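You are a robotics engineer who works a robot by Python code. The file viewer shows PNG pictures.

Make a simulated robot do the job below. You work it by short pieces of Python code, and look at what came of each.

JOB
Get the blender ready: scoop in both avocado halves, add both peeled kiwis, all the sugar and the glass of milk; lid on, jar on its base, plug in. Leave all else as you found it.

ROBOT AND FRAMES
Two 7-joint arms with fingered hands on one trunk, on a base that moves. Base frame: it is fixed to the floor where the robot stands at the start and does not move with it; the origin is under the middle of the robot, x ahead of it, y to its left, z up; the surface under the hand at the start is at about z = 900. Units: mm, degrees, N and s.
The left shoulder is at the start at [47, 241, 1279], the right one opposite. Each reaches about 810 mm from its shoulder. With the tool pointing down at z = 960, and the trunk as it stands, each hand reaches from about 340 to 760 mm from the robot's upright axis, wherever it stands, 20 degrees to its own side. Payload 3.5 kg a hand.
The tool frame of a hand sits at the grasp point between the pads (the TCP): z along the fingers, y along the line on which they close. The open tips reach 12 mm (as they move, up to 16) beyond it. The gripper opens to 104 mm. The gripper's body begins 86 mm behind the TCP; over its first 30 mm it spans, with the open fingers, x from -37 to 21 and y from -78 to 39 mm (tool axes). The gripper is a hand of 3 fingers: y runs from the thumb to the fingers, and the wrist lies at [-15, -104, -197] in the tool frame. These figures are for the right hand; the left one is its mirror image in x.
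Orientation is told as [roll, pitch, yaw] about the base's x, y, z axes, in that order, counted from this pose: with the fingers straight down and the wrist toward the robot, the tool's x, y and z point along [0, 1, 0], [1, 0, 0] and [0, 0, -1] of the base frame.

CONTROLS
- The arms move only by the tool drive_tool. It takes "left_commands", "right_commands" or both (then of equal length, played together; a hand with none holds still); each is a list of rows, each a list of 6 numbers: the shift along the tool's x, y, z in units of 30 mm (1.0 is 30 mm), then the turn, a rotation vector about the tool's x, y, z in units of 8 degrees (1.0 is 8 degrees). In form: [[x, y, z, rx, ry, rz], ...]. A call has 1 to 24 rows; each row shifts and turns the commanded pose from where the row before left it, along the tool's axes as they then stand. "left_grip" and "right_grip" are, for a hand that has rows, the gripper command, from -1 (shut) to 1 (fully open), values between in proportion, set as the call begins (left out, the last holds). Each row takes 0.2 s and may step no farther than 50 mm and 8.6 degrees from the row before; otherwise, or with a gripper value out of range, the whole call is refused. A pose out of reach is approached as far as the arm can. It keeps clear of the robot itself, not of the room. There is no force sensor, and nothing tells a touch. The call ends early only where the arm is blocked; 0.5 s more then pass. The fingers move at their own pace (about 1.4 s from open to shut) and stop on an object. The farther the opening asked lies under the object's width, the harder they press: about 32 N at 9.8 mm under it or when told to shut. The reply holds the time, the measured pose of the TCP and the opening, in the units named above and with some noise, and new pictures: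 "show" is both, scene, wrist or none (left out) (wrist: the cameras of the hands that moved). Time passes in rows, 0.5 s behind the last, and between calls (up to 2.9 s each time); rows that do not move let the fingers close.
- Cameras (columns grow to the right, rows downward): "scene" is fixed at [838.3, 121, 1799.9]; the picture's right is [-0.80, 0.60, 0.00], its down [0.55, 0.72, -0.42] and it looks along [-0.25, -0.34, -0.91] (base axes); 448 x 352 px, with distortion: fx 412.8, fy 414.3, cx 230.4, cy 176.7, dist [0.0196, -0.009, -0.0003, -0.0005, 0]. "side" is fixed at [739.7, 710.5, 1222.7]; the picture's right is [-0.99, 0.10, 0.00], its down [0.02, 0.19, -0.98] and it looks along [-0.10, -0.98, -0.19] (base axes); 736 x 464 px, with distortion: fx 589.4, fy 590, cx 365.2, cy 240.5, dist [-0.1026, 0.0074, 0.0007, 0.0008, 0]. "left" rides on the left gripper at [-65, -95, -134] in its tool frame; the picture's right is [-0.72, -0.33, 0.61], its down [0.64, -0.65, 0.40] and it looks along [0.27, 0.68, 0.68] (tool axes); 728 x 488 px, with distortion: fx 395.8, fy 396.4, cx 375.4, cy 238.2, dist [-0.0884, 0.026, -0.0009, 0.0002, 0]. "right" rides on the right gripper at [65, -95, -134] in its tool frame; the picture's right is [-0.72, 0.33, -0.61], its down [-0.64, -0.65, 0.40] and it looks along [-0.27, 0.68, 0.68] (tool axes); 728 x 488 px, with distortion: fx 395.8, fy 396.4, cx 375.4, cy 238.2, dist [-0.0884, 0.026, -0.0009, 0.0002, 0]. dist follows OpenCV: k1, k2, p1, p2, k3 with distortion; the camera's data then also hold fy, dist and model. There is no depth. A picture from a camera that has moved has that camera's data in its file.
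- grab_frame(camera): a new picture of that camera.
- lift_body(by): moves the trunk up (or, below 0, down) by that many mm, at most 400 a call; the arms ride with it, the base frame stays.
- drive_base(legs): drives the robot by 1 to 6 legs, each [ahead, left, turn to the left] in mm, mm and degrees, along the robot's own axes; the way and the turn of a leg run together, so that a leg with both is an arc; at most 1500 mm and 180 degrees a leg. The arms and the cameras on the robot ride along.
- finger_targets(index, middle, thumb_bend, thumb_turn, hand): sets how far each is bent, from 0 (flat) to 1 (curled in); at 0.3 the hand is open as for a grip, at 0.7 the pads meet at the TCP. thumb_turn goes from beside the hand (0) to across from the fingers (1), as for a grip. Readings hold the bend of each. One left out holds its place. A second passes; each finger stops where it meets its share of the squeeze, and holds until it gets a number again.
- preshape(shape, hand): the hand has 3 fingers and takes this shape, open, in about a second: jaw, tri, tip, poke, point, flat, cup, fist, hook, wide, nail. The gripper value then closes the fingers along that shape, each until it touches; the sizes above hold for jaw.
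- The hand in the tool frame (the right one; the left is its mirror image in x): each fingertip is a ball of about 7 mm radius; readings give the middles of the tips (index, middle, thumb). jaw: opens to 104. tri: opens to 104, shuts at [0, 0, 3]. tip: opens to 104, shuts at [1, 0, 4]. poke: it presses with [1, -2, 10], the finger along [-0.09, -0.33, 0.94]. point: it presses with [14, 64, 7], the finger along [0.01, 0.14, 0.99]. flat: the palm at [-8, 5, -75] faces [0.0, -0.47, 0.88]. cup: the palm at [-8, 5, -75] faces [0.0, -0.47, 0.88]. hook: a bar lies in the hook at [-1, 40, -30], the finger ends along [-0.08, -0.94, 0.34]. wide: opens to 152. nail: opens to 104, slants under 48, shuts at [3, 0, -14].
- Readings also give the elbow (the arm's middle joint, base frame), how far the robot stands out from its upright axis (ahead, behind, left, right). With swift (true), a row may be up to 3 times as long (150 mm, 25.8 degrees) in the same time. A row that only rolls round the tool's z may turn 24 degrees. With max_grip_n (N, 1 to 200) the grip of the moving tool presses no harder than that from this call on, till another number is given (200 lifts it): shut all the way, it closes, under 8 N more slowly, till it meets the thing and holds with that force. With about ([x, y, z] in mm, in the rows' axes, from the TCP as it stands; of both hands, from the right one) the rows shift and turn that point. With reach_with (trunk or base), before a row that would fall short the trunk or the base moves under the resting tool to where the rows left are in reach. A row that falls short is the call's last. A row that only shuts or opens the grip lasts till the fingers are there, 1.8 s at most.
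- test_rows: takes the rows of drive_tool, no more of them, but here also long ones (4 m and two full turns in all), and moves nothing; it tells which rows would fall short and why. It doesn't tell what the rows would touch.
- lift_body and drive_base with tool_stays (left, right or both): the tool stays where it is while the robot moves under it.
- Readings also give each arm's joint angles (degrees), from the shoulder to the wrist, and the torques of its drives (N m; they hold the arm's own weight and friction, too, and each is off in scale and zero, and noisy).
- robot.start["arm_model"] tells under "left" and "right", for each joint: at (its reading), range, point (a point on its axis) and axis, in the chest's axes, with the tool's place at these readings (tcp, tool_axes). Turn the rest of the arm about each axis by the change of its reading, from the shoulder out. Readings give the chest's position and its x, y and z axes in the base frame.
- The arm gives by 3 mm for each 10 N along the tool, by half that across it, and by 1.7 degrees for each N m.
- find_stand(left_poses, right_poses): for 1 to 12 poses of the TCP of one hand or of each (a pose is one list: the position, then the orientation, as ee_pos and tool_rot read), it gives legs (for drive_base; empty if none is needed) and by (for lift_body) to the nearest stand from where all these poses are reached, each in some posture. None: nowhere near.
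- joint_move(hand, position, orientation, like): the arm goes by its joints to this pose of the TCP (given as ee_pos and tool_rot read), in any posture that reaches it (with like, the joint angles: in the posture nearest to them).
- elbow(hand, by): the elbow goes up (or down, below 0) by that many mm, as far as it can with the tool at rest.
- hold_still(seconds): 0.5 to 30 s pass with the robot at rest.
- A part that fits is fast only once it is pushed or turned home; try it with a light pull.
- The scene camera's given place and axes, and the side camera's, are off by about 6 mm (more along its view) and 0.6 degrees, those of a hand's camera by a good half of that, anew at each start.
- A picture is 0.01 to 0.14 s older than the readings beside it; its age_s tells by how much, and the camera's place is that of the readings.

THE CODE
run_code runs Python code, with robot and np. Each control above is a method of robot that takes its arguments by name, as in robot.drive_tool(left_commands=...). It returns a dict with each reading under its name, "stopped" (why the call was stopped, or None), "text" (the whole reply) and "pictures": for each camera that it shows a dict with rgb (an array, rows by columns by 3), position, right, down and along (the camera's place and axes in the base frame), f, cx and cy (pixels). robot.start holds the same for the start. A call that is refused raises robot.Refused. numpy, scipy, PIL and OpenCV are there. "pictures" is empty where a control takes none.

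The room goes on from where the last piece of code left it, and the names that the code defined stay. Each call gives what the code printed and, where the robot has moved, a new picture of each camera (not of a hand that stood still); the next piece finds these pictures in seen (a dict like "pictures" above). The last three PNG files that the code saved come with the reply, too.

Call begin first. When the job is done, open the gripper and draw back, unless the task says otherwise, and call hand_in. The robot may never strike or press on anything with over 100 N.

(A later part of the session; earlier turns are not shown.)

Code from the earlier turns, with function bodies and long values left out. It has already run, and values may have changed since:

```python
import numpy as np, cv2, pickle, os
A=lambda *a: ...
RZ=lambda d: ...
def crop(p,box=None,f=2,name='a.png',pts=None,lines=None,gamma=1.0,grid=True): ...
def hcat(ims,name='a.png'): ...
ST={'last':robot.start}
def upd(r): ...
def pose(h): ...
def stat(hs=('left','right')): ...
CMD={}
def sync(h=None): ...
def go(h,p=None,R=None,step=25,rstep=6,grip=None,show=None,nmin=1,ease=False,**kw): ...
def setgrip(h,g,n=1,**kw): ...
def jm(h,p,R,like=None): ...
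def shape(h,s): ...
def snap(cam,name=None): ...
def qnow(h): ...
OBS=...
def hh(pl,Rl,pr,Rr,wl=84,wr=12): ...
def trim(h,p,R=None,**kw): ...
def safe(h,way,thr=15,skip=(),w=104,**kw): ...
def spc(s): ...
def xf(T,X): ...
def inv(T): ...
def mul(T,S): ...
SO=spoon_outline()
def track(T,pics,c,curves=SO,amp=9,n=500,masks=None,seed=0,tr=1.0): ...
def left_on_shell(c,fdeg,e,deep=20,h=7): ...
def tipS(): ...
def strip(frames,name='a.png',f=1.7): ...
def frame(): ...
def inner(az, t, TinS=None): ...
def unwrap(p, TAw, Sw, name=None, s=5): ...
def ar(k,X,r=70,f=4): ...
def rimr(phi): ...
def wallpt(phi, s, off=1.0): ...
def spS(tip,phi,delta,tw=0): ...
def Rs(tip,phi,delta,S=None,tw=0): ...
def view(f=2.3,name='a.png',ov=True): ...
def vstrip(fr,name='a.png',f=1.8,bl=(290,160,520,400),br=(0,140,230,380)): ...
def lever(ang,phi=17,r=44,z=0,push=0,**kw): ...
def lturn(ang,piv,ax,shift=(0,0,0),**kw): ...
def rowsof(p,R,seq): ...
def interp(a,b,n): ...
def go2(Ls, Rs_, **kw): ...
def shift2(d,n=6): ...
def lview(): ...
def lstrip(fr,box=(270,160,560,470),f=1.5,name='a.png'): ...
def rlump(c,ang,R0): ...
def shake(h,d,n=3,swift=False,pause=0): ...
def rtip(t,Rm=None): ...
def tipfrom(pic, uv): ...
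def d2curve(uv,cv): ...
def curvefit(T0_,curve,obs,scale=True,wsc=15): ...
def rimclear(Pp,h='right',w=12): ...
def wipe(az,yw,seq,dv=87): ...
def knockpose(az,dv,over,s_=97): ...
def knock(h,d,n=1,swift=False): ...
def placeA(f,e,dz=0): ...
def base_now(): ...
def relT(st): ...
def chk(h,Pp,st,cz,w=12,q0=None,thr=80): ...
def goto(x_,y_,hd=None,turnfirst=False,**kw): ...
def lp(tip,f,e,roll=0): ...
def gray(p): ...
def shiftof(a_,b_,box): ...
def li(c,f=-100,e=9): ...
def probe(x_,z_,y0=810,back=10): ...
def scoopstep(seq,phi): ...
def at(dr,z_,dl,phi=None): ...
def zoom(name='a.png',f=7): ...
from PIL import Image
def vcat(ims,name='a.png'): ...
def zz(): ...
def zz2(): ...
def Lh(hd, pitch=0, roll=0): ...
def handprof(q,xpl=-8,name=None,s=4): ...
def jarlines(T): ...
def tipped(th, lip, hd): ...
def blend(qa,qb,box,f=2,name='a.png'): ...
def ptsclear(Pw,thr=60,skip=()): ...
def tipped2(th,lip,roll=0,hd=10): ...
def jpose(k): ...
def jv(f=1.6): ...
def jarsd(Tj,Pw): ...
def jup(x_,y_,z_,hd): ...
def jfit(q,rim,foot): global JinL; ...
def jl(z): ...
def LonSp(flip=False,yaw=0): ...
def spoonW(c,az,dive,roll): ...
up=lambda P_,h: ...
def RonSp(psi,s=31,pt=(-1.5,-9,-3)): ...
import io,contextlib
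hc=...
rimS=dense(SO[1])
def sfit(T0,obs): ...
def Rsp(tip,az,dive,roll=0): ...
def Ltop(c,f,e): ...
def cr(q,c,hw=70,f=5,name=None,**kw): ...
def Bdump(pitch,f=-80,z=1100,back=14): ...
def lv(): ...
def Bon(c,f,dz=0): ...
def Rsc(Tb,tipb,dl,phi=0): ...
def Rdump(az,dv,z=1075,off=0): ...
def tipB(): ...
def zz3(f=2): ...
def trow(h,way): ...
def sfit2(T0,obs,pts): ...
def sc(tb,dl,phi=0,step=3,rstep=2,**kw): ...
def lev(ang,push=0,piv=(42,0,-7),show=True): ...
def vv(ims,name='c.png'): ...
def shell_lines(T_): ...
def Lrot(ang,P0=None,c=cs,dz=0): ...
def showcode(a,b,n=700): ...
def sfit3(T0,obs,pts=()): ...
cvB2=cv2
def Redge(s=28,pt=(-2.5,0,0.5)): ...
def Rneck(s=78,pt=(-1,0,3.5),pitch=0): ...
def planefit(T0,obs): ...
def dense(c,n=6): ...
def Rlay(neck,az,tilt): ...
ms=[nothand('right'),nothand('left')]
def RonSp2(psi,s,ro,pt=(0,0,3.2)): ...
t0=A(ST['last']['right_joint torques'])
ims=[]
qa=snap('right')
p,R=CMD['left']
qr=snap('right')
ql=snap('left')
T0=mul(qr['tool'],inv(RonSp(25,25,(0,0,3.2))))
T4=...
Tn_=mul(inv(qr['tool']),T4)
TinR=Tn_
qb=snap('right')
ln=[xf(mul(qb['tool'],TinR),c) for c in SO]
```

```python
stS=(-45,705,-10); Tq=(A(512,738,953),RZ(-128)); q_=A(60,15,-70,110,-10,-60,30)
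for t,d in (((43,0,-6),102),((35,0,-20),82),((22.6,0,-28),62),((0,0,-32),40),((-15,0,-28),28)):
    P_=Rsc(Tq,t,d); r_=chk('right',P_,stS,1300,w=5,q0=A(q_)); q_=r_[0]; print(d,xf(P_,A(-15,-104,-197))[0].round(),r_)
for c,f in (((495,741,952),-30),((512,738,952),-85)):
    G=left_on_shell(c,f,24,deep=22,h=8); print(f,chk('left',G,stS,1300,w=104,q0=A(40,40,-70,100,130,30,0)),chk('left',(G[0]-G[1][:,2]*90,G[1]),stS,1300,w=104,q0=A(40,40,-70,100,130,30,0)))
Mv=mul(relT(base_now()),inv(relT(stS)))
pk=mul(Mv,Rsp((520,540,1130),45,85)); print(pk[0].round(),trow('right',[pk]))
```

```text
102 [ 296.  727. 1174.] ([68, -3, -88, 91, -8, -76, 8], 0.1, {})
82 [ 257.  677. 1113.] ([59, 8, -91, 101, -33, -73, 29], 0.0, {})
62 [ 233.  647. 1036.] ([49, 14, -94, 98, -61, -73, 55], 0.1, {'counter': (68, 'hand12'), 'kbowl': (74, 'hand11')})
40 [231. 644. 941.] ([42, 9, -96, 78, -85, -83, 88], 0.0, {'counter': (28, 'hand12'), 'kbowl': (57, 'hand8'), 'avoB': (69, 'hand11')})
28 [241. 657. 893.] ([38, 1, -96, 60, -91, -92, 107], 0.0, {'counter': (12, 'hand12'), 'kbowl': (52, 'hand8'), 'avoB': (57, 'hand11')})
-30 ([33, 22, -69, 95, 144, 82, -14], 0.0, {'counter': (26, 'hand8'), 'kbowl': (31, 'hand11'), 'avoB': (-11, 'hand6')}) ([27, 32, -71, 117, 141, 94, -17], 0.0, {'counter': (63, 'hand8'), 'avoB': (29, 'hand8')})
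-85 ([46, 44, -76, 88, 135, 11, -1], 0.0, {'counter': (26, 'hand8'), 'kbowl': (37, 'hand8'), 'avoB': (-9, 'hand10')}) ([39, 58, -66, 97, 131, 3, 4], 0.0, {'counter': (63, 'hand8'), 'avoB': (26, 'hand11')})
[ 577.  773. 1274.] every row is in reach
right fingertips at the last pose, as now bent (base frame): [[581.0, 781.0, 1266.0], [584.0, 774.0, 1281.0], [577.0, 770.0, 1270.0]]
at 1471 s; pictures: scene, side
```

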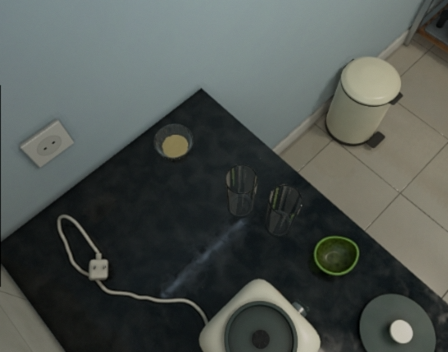

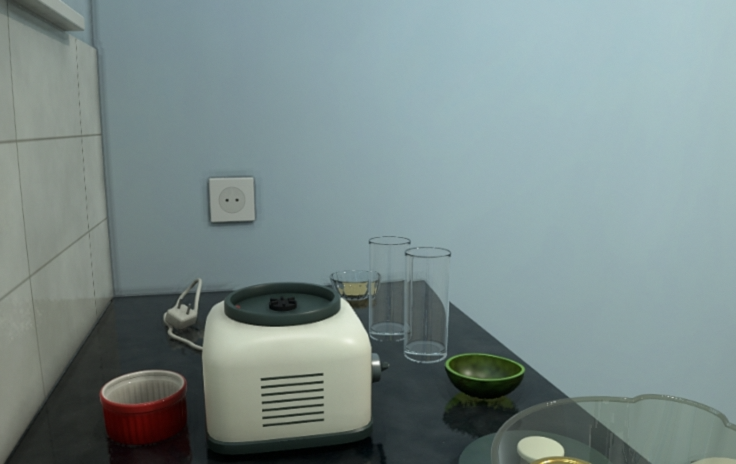

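```python
p,R=CMD['left']; safe('left',[(p+A(-30,60,80),R)],thr=15,w=44,step=20)
safe('right',[pk],thr=15,w=5,step=12,rstep=3,ease=True)
goto(*stS); sync('left'); sync('right'); st=base_now(); cz=ST['last']['chest position'][2]; stat()
shape('left','tri'); setgrip('left',1,1,max_grip_n=11)
G=left_on_shell((495,741,952),-32,24,deep=22,h=8); pre=(G[0]-G[1][:,2]*115,G[1])
way=[up(pre,60),pre]; print(trow('left',way),chk('left',pre,st,cz,w=104,q0=qnow('left')),hh(*up(pre,60),*pose('right')))
```

```text
left at [ 515.9 1041.9 1175.3] [-50.6 -42.1  11.5] w 41.9 err [ 0.08 -0.65 -0.41] [0.05 0.06 0.23]
right at [ 578.1  774.7 1275.3] [-69.  -19.2  61.4] w 0.0 err [0.62 1.47 1.69] [-0.36  0.21  0.23]
base [-42.1, 709.9, -9.9]
left [498.6, 806.5, 1176.5] [-50.8, -42.1, 1.5] w 41.9 q [13.0, 47.1, -14.0, 124.2, 26.7, -21.9, 59.2] elb [140.3, 1138.5, 1104.5]
right [511.6, 533.6, 1274.5] [-69.1, -19.4, 51.3] w 0.0 q [76.5, 29.0, -68.8, 118.5, 1.9, -74.8, 8.1] elb [196.9, 294.2, 1236.6]
t 1483.6 base [-42.1, 709.9, -9.9] chest [-22.1, 705.6, 1308.4]
left at [ 498.3  805.4 1175.8] [-50.5 -42.1   1.4] w 103.1 err [-0.3 -1.1 -0.7] [0.22 0.01 0.1 ]
every row is in reach
left fingertips at the last pose, as now bent (base frame): [[460.0, 830.0, 997.0], [455.0, 835.0, 981.0], [395.0, 734.0, 989.0]] ([-21, -21, -11, 122, -52, -31, 104], 0.0, {'counter': (73, 'hand8'), 'avoB': (49, 'hand8')}) (158, 'hand12', 'hand12')
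at 1485 s; pictures: scene, right, left, side
```

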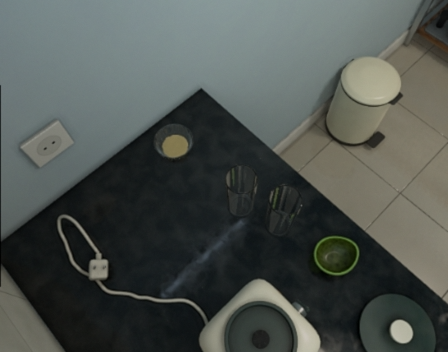

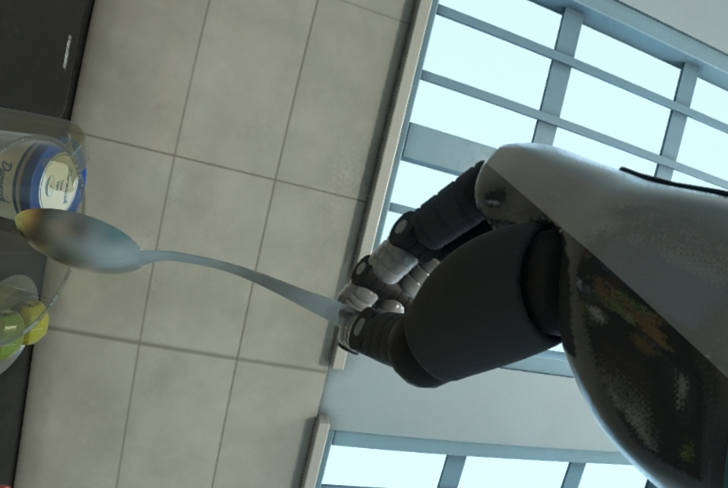

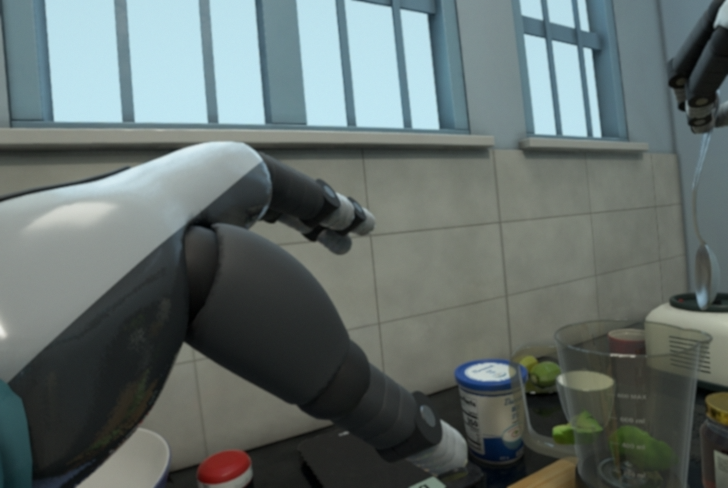

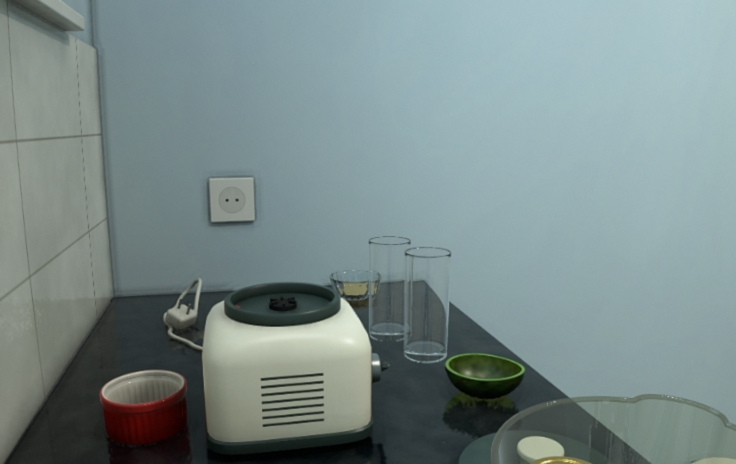

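```python
P_=(pre[0]+A(25,25,120),pre[1]); jm('left',P_[0],P_[1],like=[33,45,-65,120,141,85,-5]); sync('left')
safe('left',[pre],thr=15,w=104,step=15); ql=snap('left'); print(ST['last']['left_joint torques'])
TB3=(A(495,741,952.5),RZ(100)); L=[xf(TB3,cvB2),xf(TB3,A([[0,0,0],[48,0,0]]))]
cr(ql,TB3[0],110,4,lines=L).save('a.png')
```

```text
left [448.6, 809.5, 1110.6] [-66.1, 0.2, 58.0] w 103.1 q [33.7, 40.6, -60.0, 138.0, 155.9, 101.2, -31.6] elb [204.3, 1088.1, 1104.2]
t 1488.1 base [-42.1, 709.8, -9.9] chest [-22.1, 705.1, 1308.4]
left at [425.4 784.9 992.9] [-65.8   0.   58. ] w 103.1 err [ 0.84 -0.11  2.13] [ 0.11  0.17 -0.  ]
[5.77, 1.73, 3.14, 4.72, -0.87, -0.13, -0.04]
at 1490 s; pictures: scene, left, side, a.png
```

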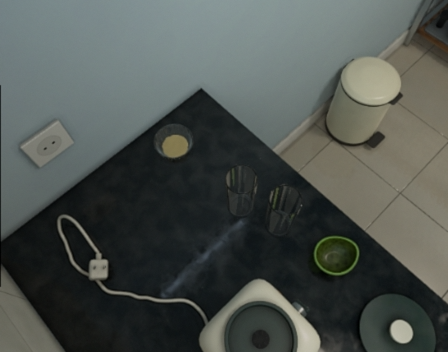

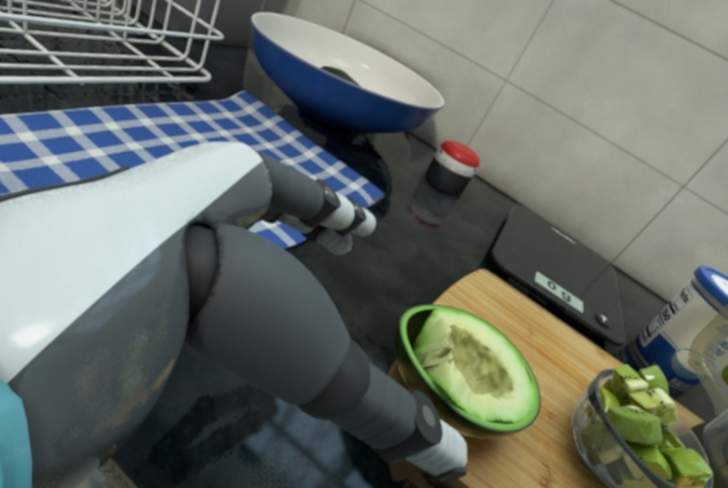

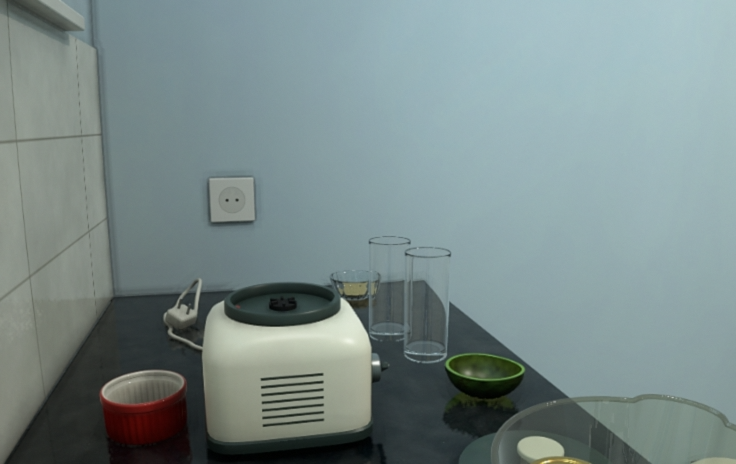

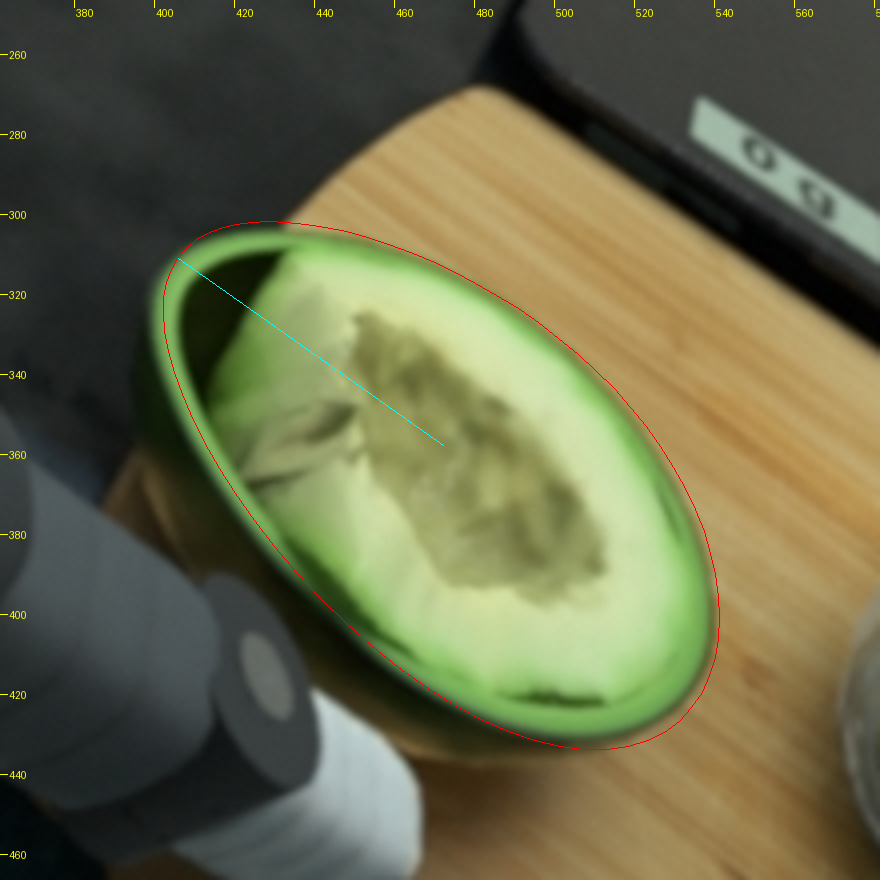

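```python
G=left_on_shell((494,741,952),-32,26,deep=15,h=10.5)
go('left',G[0]-G[1][:,2]*65,G[1],step=12); trim('left',G[0]-G[1][:,2]*65); o_=CMD['left'][0]-(G[0]-G[1][:,2]*65)
go('left',G[0]+o_*0.6,G[1],step=6); qa=snap('left'); print(ST['last']['left_joint torques'],ST['last']['left_gripper_width'])
setgrip('left',-1,3,max_grip_n=11); r=upd(robot.hold_still(seconds=0.6)); print(r['left_gripper_width'],r['left_fingertips']); qb=snap('left')
hcat([crop(q,(230,170,560,440),2.4,None,gamma=.9,lines=L) for q in (qa,qb)],'a.png')
```

```text
left at [460.1 763.1 970.7] [-64.   -0.1  58.1] w 103.1 err [ 2.92 -0.91  0.71] [ 0.08 -0.05  0.1 ]
left at [455.2 764.7 969.5] [-64.   -0.1  58.1] w 103.1 err [ 0.95 -0.22  0.21] [ 0.08 -0.05  0.1 ]
left at [506.  734.6 941.2] [-64.   -0.1  58.1] w 103.1 err [1.03 1.   0.12] [ 0.08 -0.05  0.1 ]
[8.41, 0.65, 3.34, 4.38, -0.84, -0.04, -0.04] 103.1
left at [505.9 734.6 941.1] [-64.   -0.1  58.1] w 94.8 err [0.93 1.   0.02] [ 0.08 -0.05  0.1 ]
89.3 [[-9.6, 53.5, 4.3], [8.9, 40.1, 3.5], [0.1, -54.6, 2.4]]
at 1497 s; pictures: scene, left, side, a.png
```

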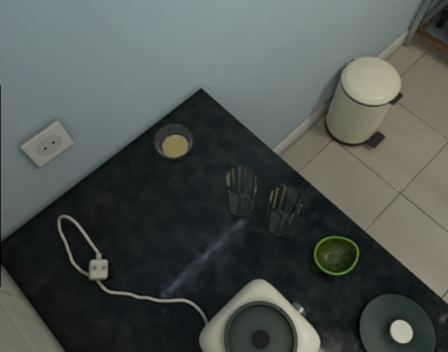

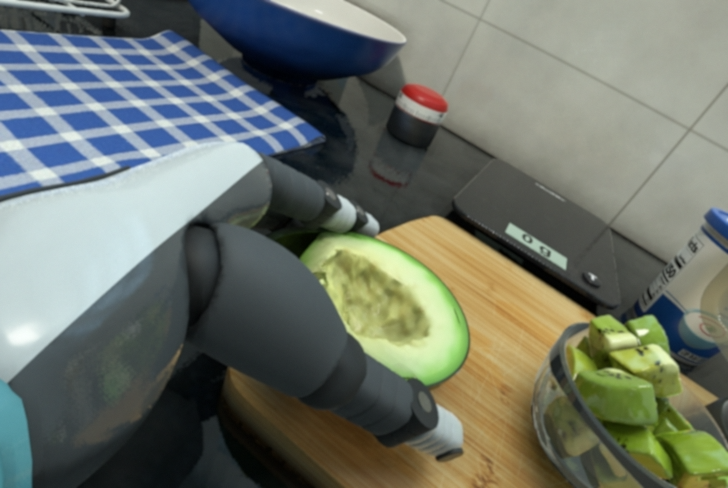

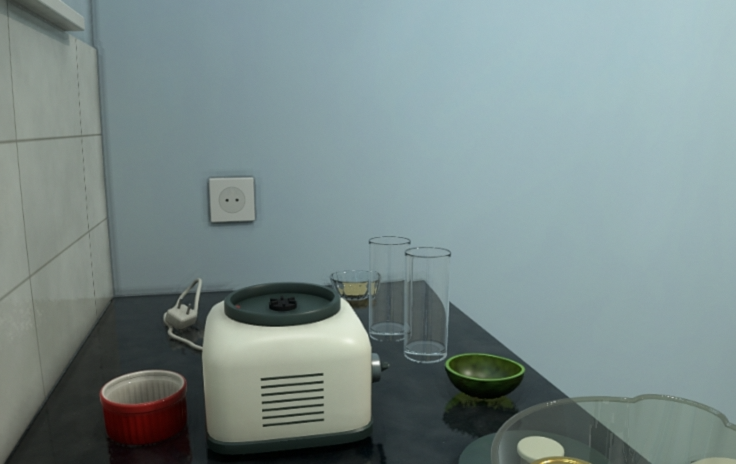

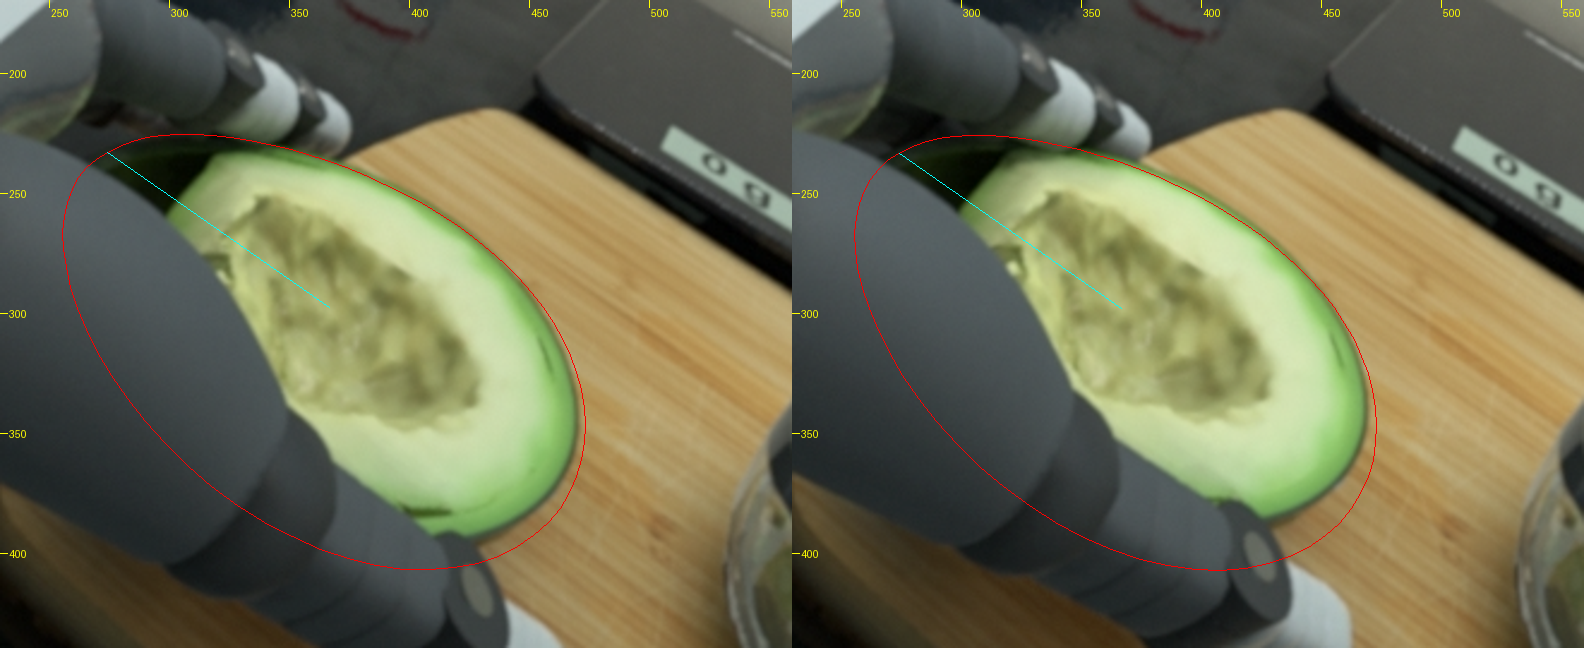

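```python
c0=A(494,742,952); c1=A(511,737,952); p,R=CMD['left']
def Lyaw(a,k,dz): return (c0+(c1-c0)*k+RZ(a)@(p-c0)+A(0,0,dz),RZ(a)@R)
way=[Lyaw(0,0,3),Lyaw(-26,0.5,3),Lyaw(-52,1,3),Lyaw(-52,1,0)]
print(trow('left',way)); safe('left',way,thr=10,w=90,skip=('avoB',),step=6,rstep=4); print(ST['last']['left_gripper_width'],ST['last']['left_fingertips'],ST['last']['left_joint torques'])
OBS['avoB']=(511,737,48,953)
Tb=(c1+A(0,0,0.5),RZ(-130))
way=[Rsc(Tb,(70,0,110),88),Rsc(Tb,(45,0,25),95)]; print(trow('right',way),hh(*pose('left'),*way[1],90,5))
safe('right',way,thr=10,w=5,step=15,rstep=3,ease=True)
qr=snap('right'); ql=snap('left'); Ts=mul(qr['tool'],TinR); L=[xf(Ts,c) for c in SO]+[xf(Tb,cvB2)]
hcat([crop(ql,(240,140,640,420),2.2,None,gamma=1,lines=L),crop(qr,(0,60,400,340),2.2,None,gamma=.8,lines=L)],'a.png')
```

```text
every row is in reach
left fingertips at the last pose, as now bent (base frame): [[566.0, 721.0, 947.0], [552.0, 728.0, 931.0], [460.0, 714.0, 940.0]]
left at [512.7 723.2 940.9] [-64.1   0.    6.1] w 83.0 err [ 1.57  0.02 -0.18] [-0.1  -0.01  0.1 ]
83.0 [[-9.1, 46.4, 4.8], [9.2, 36.6, 4.1], [-0.7, -45.8, 5.0]] [10.91, 3.02, 5.44, 3.1, -0.2, 0.02, -0.07]
every row is in reach
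right fingertips at the last pose, as now bent (base frame): [[492.0, 714.0, 1113.0], [495.0, 709.0, 1128.0], [487.0, 704.0, 1119.0]] (56, 'hand12', 'hand4')
right at [ 489.2  708.1 1120.6] [-68.2  -9.7  55.9] w 0.0 err [ 0.76 -2.04 -0.98] [-0.14 -0.25 -0.15]
at 1508 s; pictures: scene, right, left, side, a.png
```

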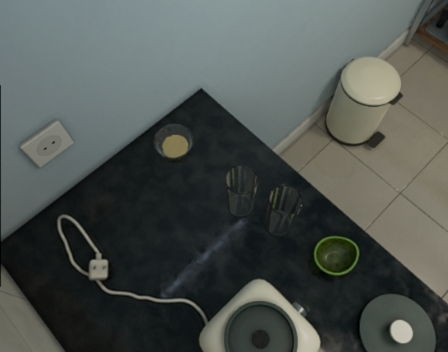

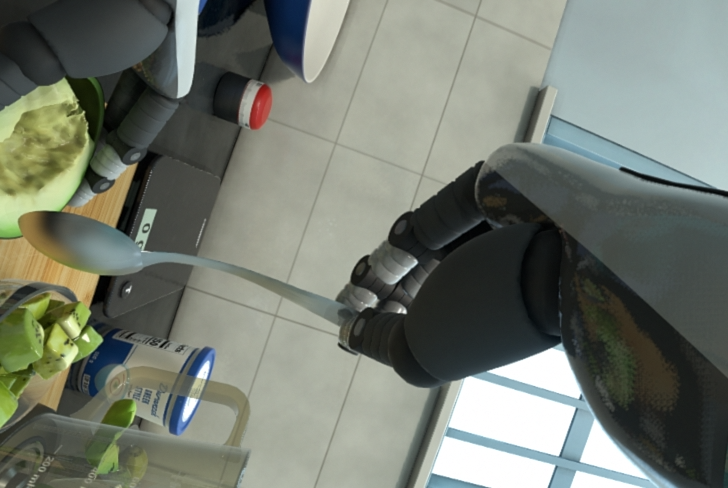

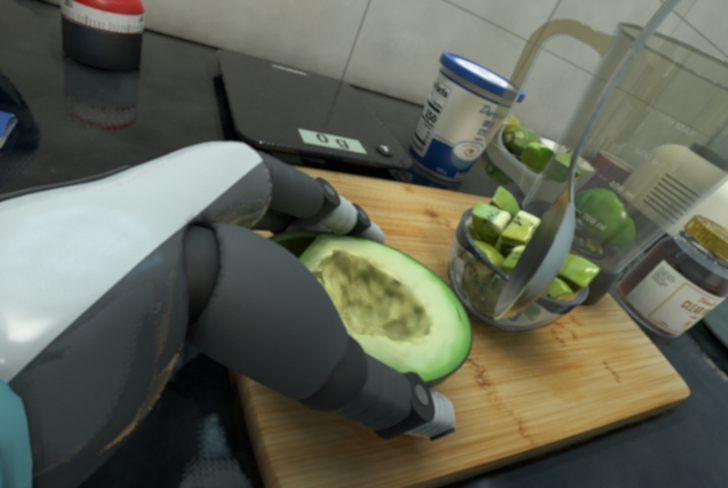

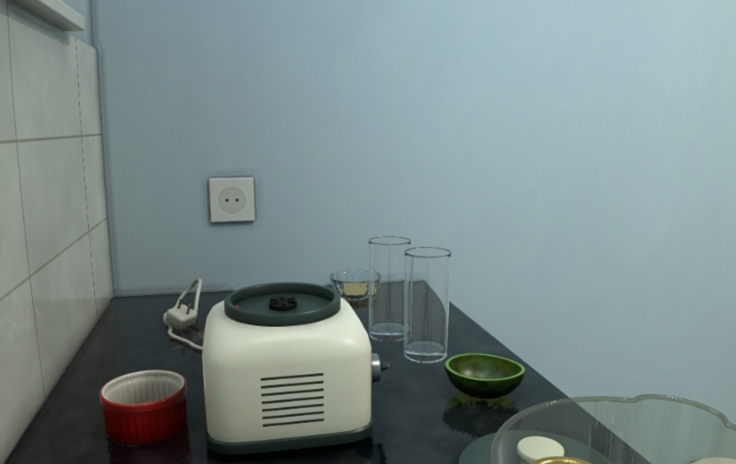

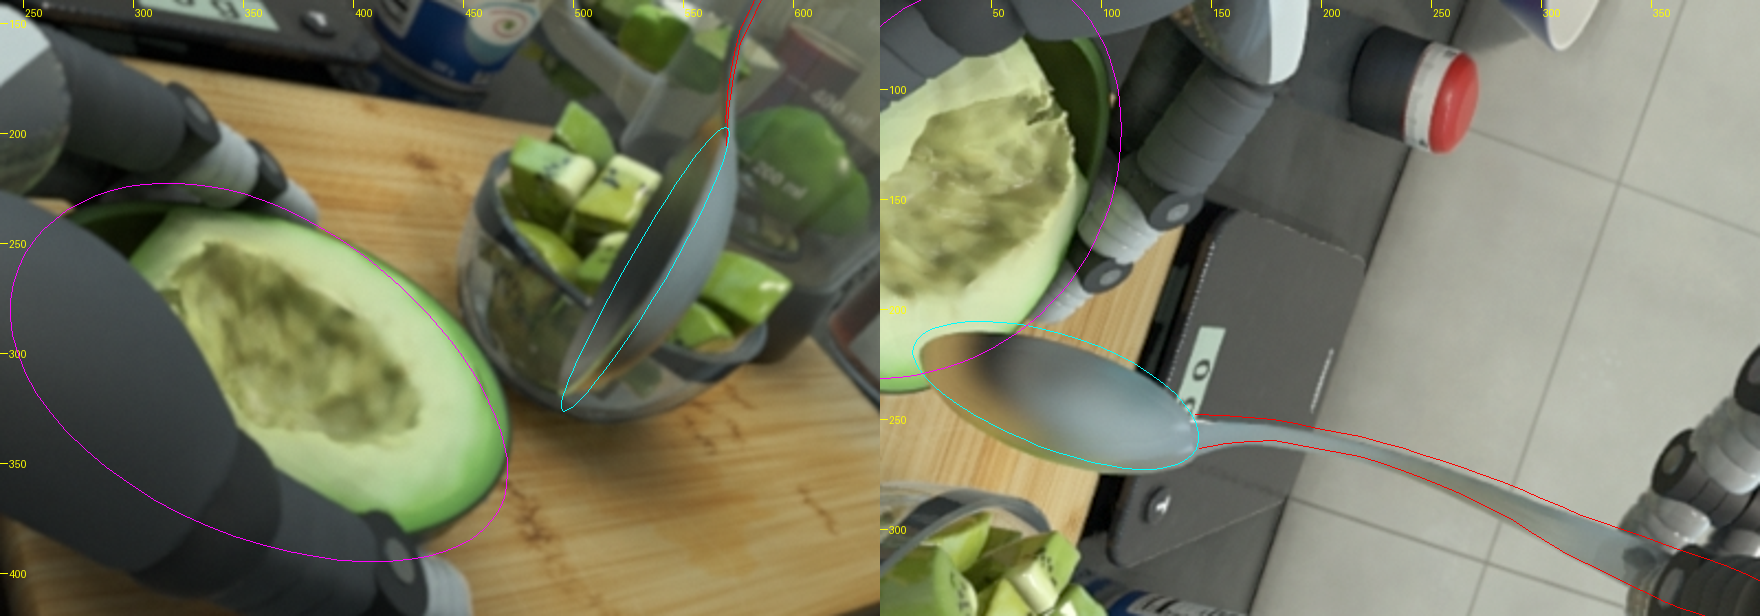

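```python
cvR=cvB2*A(-1,1,1)
rimobs=[(ql,[(274,236),(295,232),(325,232),(360,236),(392,247),(420,263),(445,285),(463,310),(471,335),(466,357),(450,374),(428,382)]),
        (qr,[(93,80),(101,95),(103,115),(99,138),(88,165),(75,192),(62,210),(15,236),(2,238)])]
Tn,cvn=curvefit(Tb,cvR,rimobs,wsc=3); print(Tn[0].round(1),Tn[1].round(2),cvn.max(0))
Ts2=sfit3(Ts,[(qr,rimS,[(25,213),(45,210.5),(80,216),(115,232),(142,260),(120,274)]),(qr,hc,[(160,255),(200,260),(250,276),(300,297)]),(ql,rimS,[(500,297),(520,263),(545,225),(560,203)]),(ql,hc,[(573,170),(580,140),(600,90),(640,40)])],[(ql,A(168.3,0,7.7),(496,320)),(qr,A(168.3,0,7.7),(19,220))])
L=[xf(Ts2,c) for c in SO]+[xf(Tn,cvn),xf(Tn,A([[0,0,0],[48,0,0]]))]; print(xf(mul(inv(qr['tool']),Ts2),A(168,0,7.7)).round(1))
hcat([crop(ql,(240,140,640,420),2.2,None,gamma=1,lines=L),crop(qr,(0,60,400,340),2.2,None,gamma=.8,lines=L)],'a.png')
```

```text
rms 0.93 scale [1.   0.86]
[514.8 737.3 950.9] [[-0.54  0.84 -0.01]
 [-0.84 -0.54  0.1 ]
 [ 0.08  0.06  0.99]] [48.34 36.27  0.  ]
[ 2.2 -0.8 -1.1 -0.1  0.8  2.4] 2.95
[[130.6 -34.6  53.8]]
at 1508 s; pictures: a.png
```

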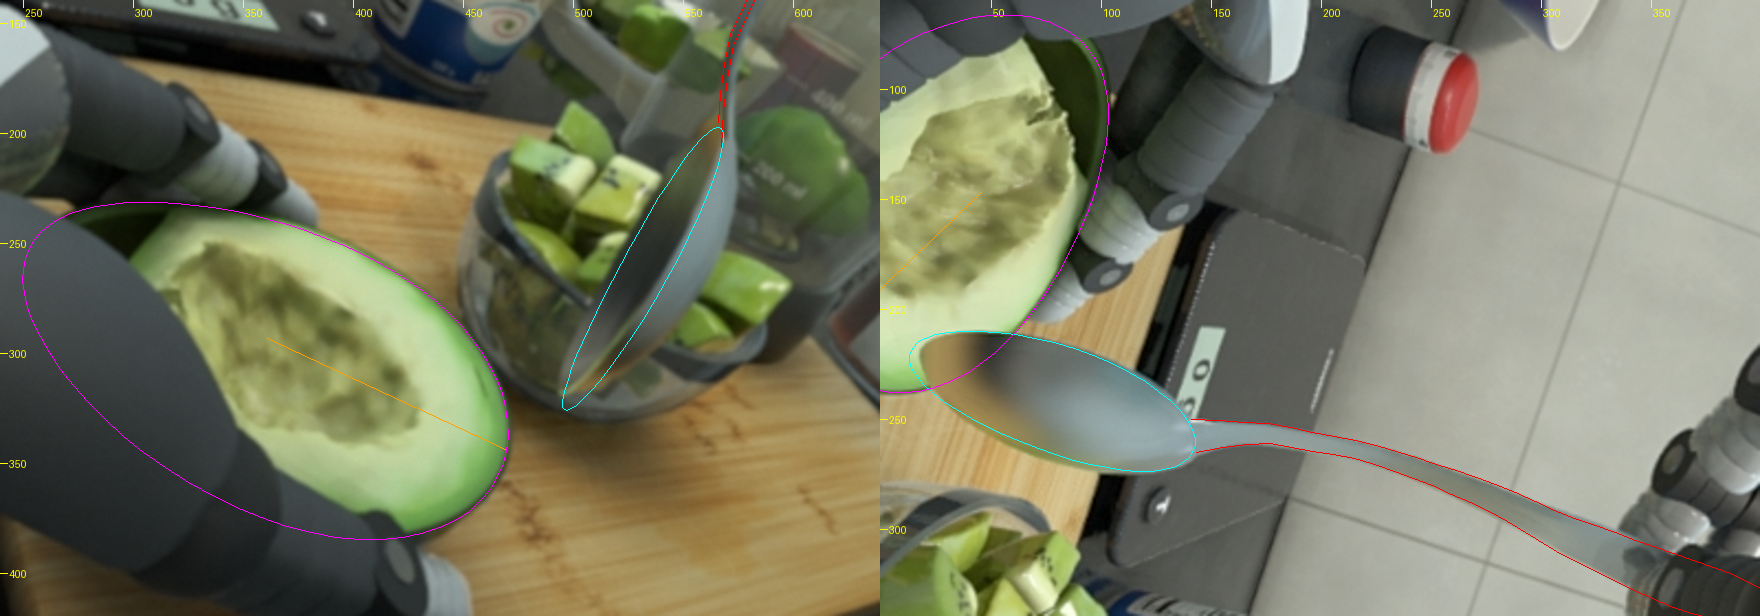

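```python
Tb=Tn; TinR=mul(inv(qr['tool']),(Ts2[0]-Ts2[1][:,0]*1.5,Ts2[1])); off=np.zeros(3)
print(trow('right',[Rsc(Tb,t,d) for t,d in (((43,0,3),102),((43,0,-6),102),((35,0,-20),82),((22.6,0,-28),62),((0,0,-32),40),((-15,0,-28),28))]))
sc((43,0,10),102,step=6); off=Rsc(Tb,(43,0,10),102)[0]-pose('right')[0]; sc((43,0,2),102)
def zz4(f=2.6,ov=False):
    ql=snap('left'); qr=snap('right'); L=[xf(mul(qr['tool'],TinR),rimS),xf(Tb,cvn)] if ov else None
    a=crop(ql,(270,205,570,405),f,None,gamma=1,lines=L); b=crop(qr,(0,110,260,310),f,None,gamma=.8,lines=L)
    im=Image.new('RGB',(a.width+b.width,a.height)); im.paste(a,(0,0)); im.paste(b,(a.width,0)); return im
zz4(3,True).save('a.png')
```

```text
every row is in reach
right fingertips at the last pose, as now bent (base frame): [[455.0, 655.0, 996.0], [452.0, 639.0, 1002.0], [452.0, 644.0, 990.0]]
right at [ 502.   739.2 1101.6] [-71.6   1.7  61. ] w 0.0 err [ 0.14 -1.16 -1.18] [-0.11 -0.13  0.09]
   tip [43.8  1.1  8.7] R [12.75, -2.26, 5.26, 2.01, -0.8, 0.22, -0.01] L [11.0, 3.19, 5.91, 3.38, -0.24, -0.06, -0.03] 82.9
right at [ 502.7  738.4 1093.7] [-71.5   1.7  61. ] w 0.0 err [ 0.9  -2.29 -2.3 ] [-0.06 -0.04  0.09]
   tip [43.5  1.4  0.8] R [11.89, -2.44, 4.82, 2.3, -0.91, 0.17, 0.11] L [11.28, 3.07, 5.7, 3.1, -0.22, -0.02, -0.02] 82.9
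at 1510 s; pictures: scene, right, side, a.png
```

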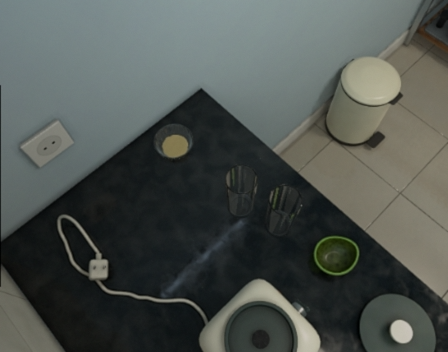

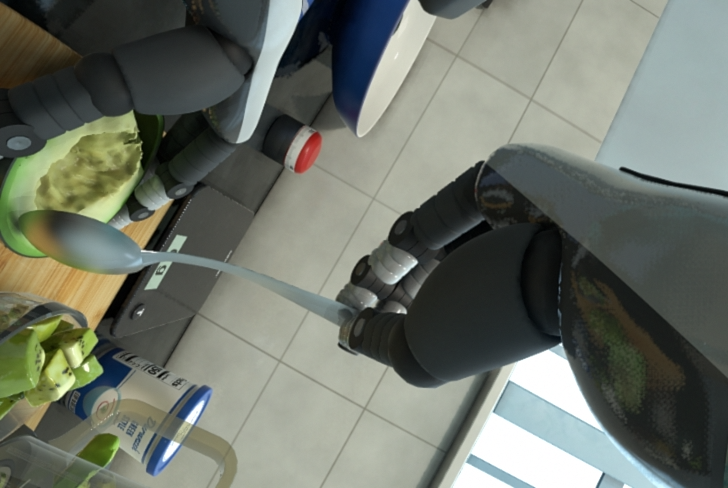

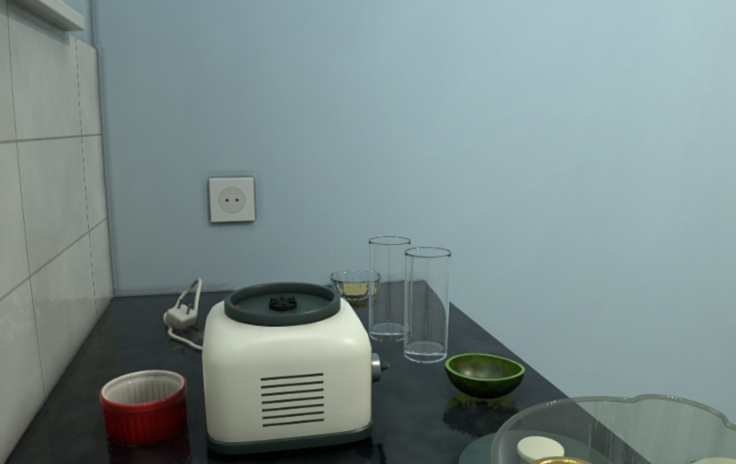

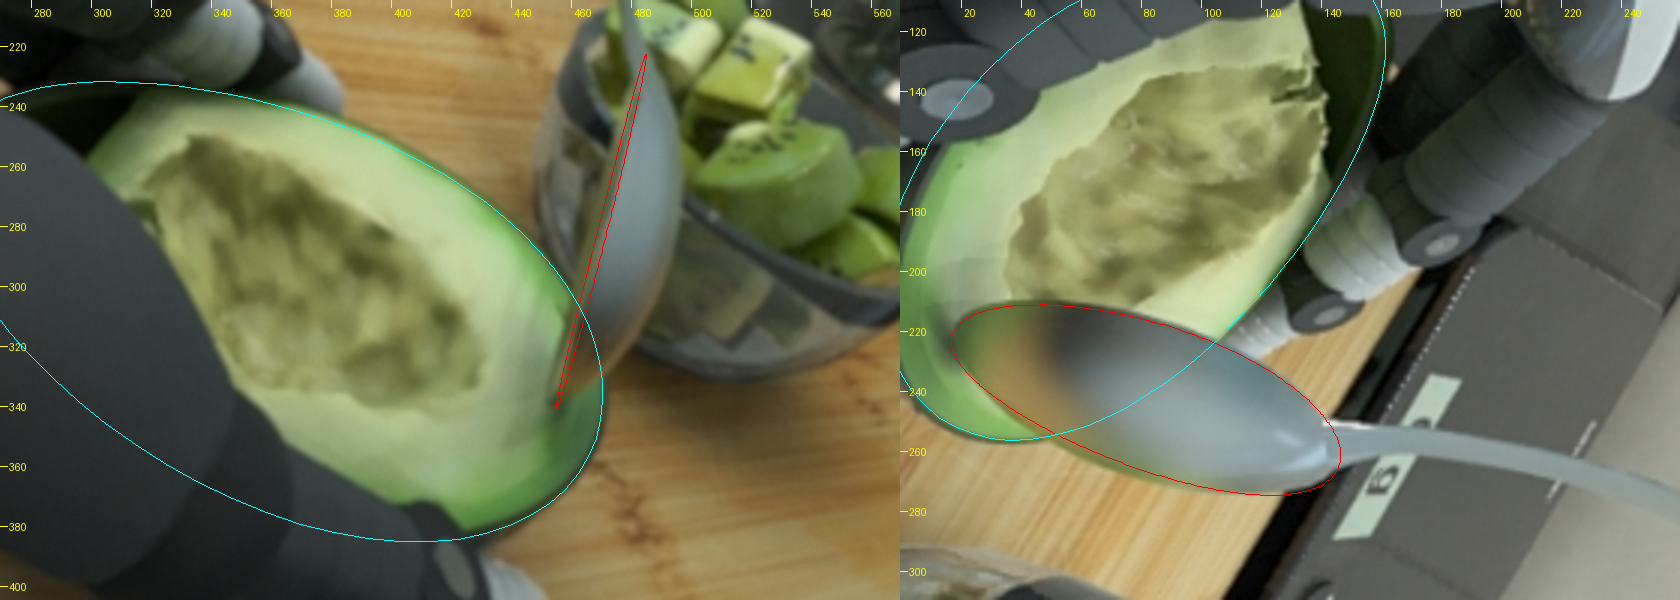

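```python
off=off+A(0,0,0); ims=[]
for t,d in (((43,0,-5),102),((42,0,-11),97),((39.5,0,-17),90)):
    sc(t,d); ims.append(zz4(2))
vv(ims)
```

```text
right at [ 501.8  738.2 1086.8] [-71.6   1.7  61. ] w 0.0 err [-0.06 -1.76 -2.23] [-0.11 -0.13  0.09]
   tip [43.6  0.6 -6.1] R [11.48, -2.18, 4.21, 2.76, -0.73, 0.1, 0.11] L [11.51, 3.02, 5.97, 3.42, -0.18, -0.01, 0.0] 82.9
right at [ 496.3  728.7 1085.8] [-71.9  -3.   61.2] w 0.0 err [ 0.59 -1.26  0.07] [-0.34  0.02 -0.05]
   tip [42.7  0.9 -9.7] R [10.95, -2.05, 3.7, 2.55, -0.23, -0.02, 0.11] L [10.24, 4.58, 5.71, 2.87, -0.1, 0.21, 0.0] 82.9
right at [ 488.5  715.9 1083. ] [-72.4 -10.1  62. ] w 0.0 err [ 0.9  -0.91  1.41] [-0.22 -0.04  0.23]
   tip [ 39.5   1.1 -14.4] R [9.51, -1.32, 3.39, 2.11, -0.15, 0.07, 0.23] L [10.74, 4.71, 5.04, 2.29, -0.02, 0.2, 0.0] 82.9
at 1514 s; pictures: scene, right, side, c.png
```

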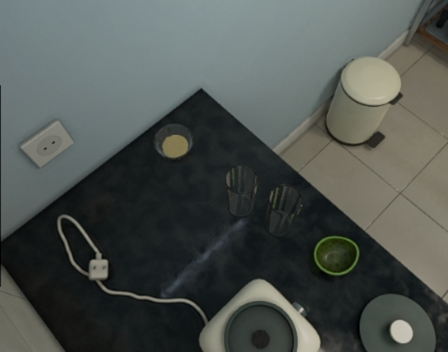

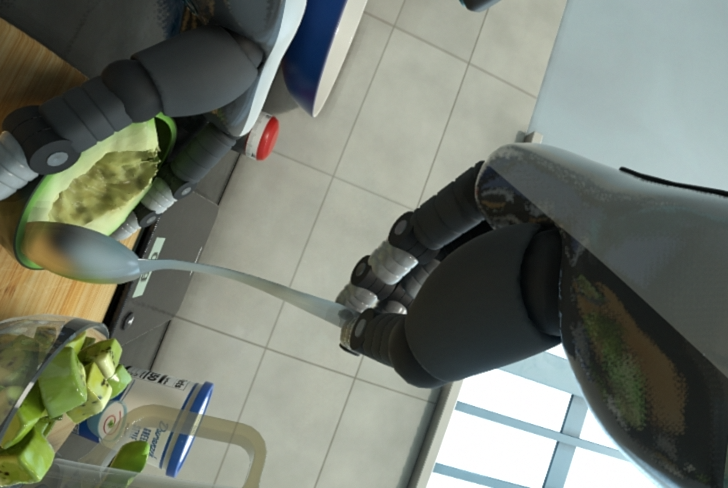

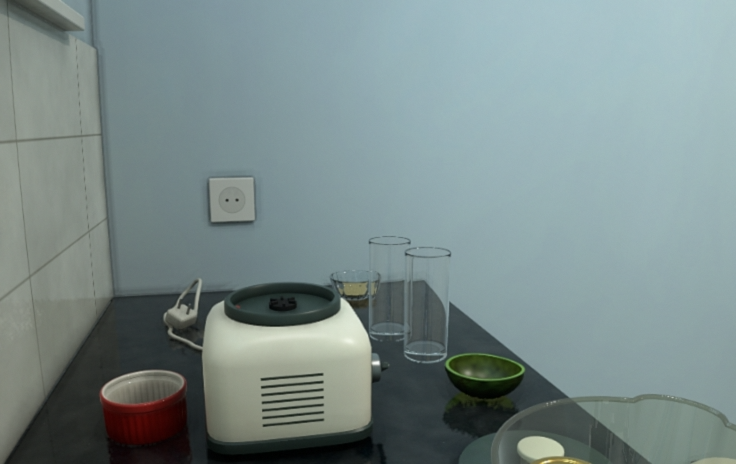

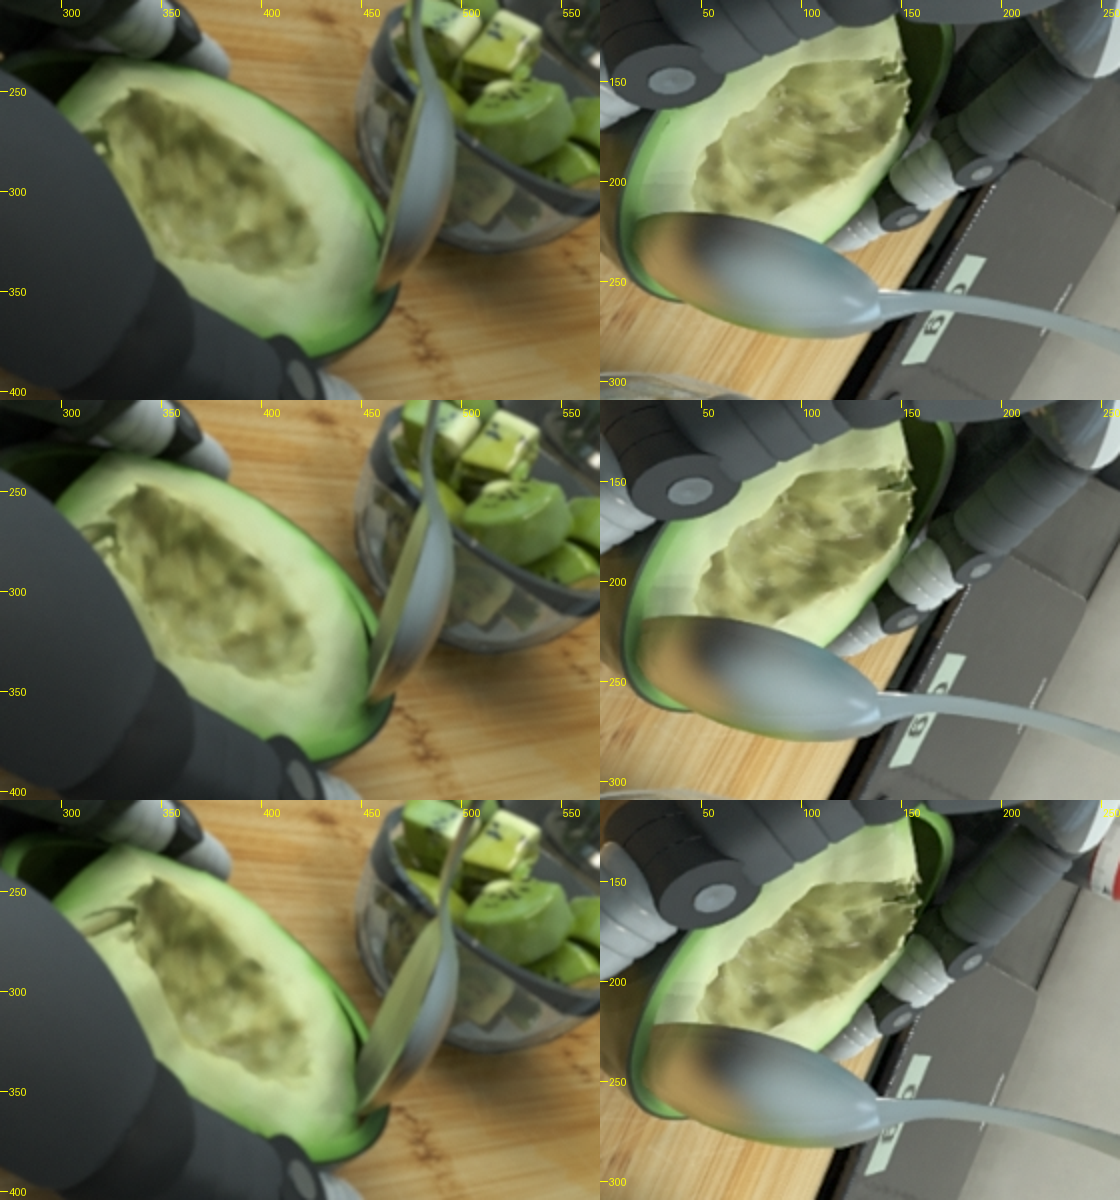

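```python
import inspect, time
im=zz4(2.6,False); im2=zz4(2.6,True); vv([im,im2]); print(tipB()); r=ST['last']; print(r['right_joint torques'], r['left_joint torques'], r['left_gripper_width'])
ql=snap('left','l.png'); qr=snap('right','r.png')
```

```text
[ 39.5   1.1 -14.4]
[9.51, -1.32, 3.39, 2.11, -0.15, 0.07, 0.23] [10.74, 4.71, 5.04, 2.29, -0.02, 0.2, 0.0] 82.9
at 1514 s; pictures: c.png
```

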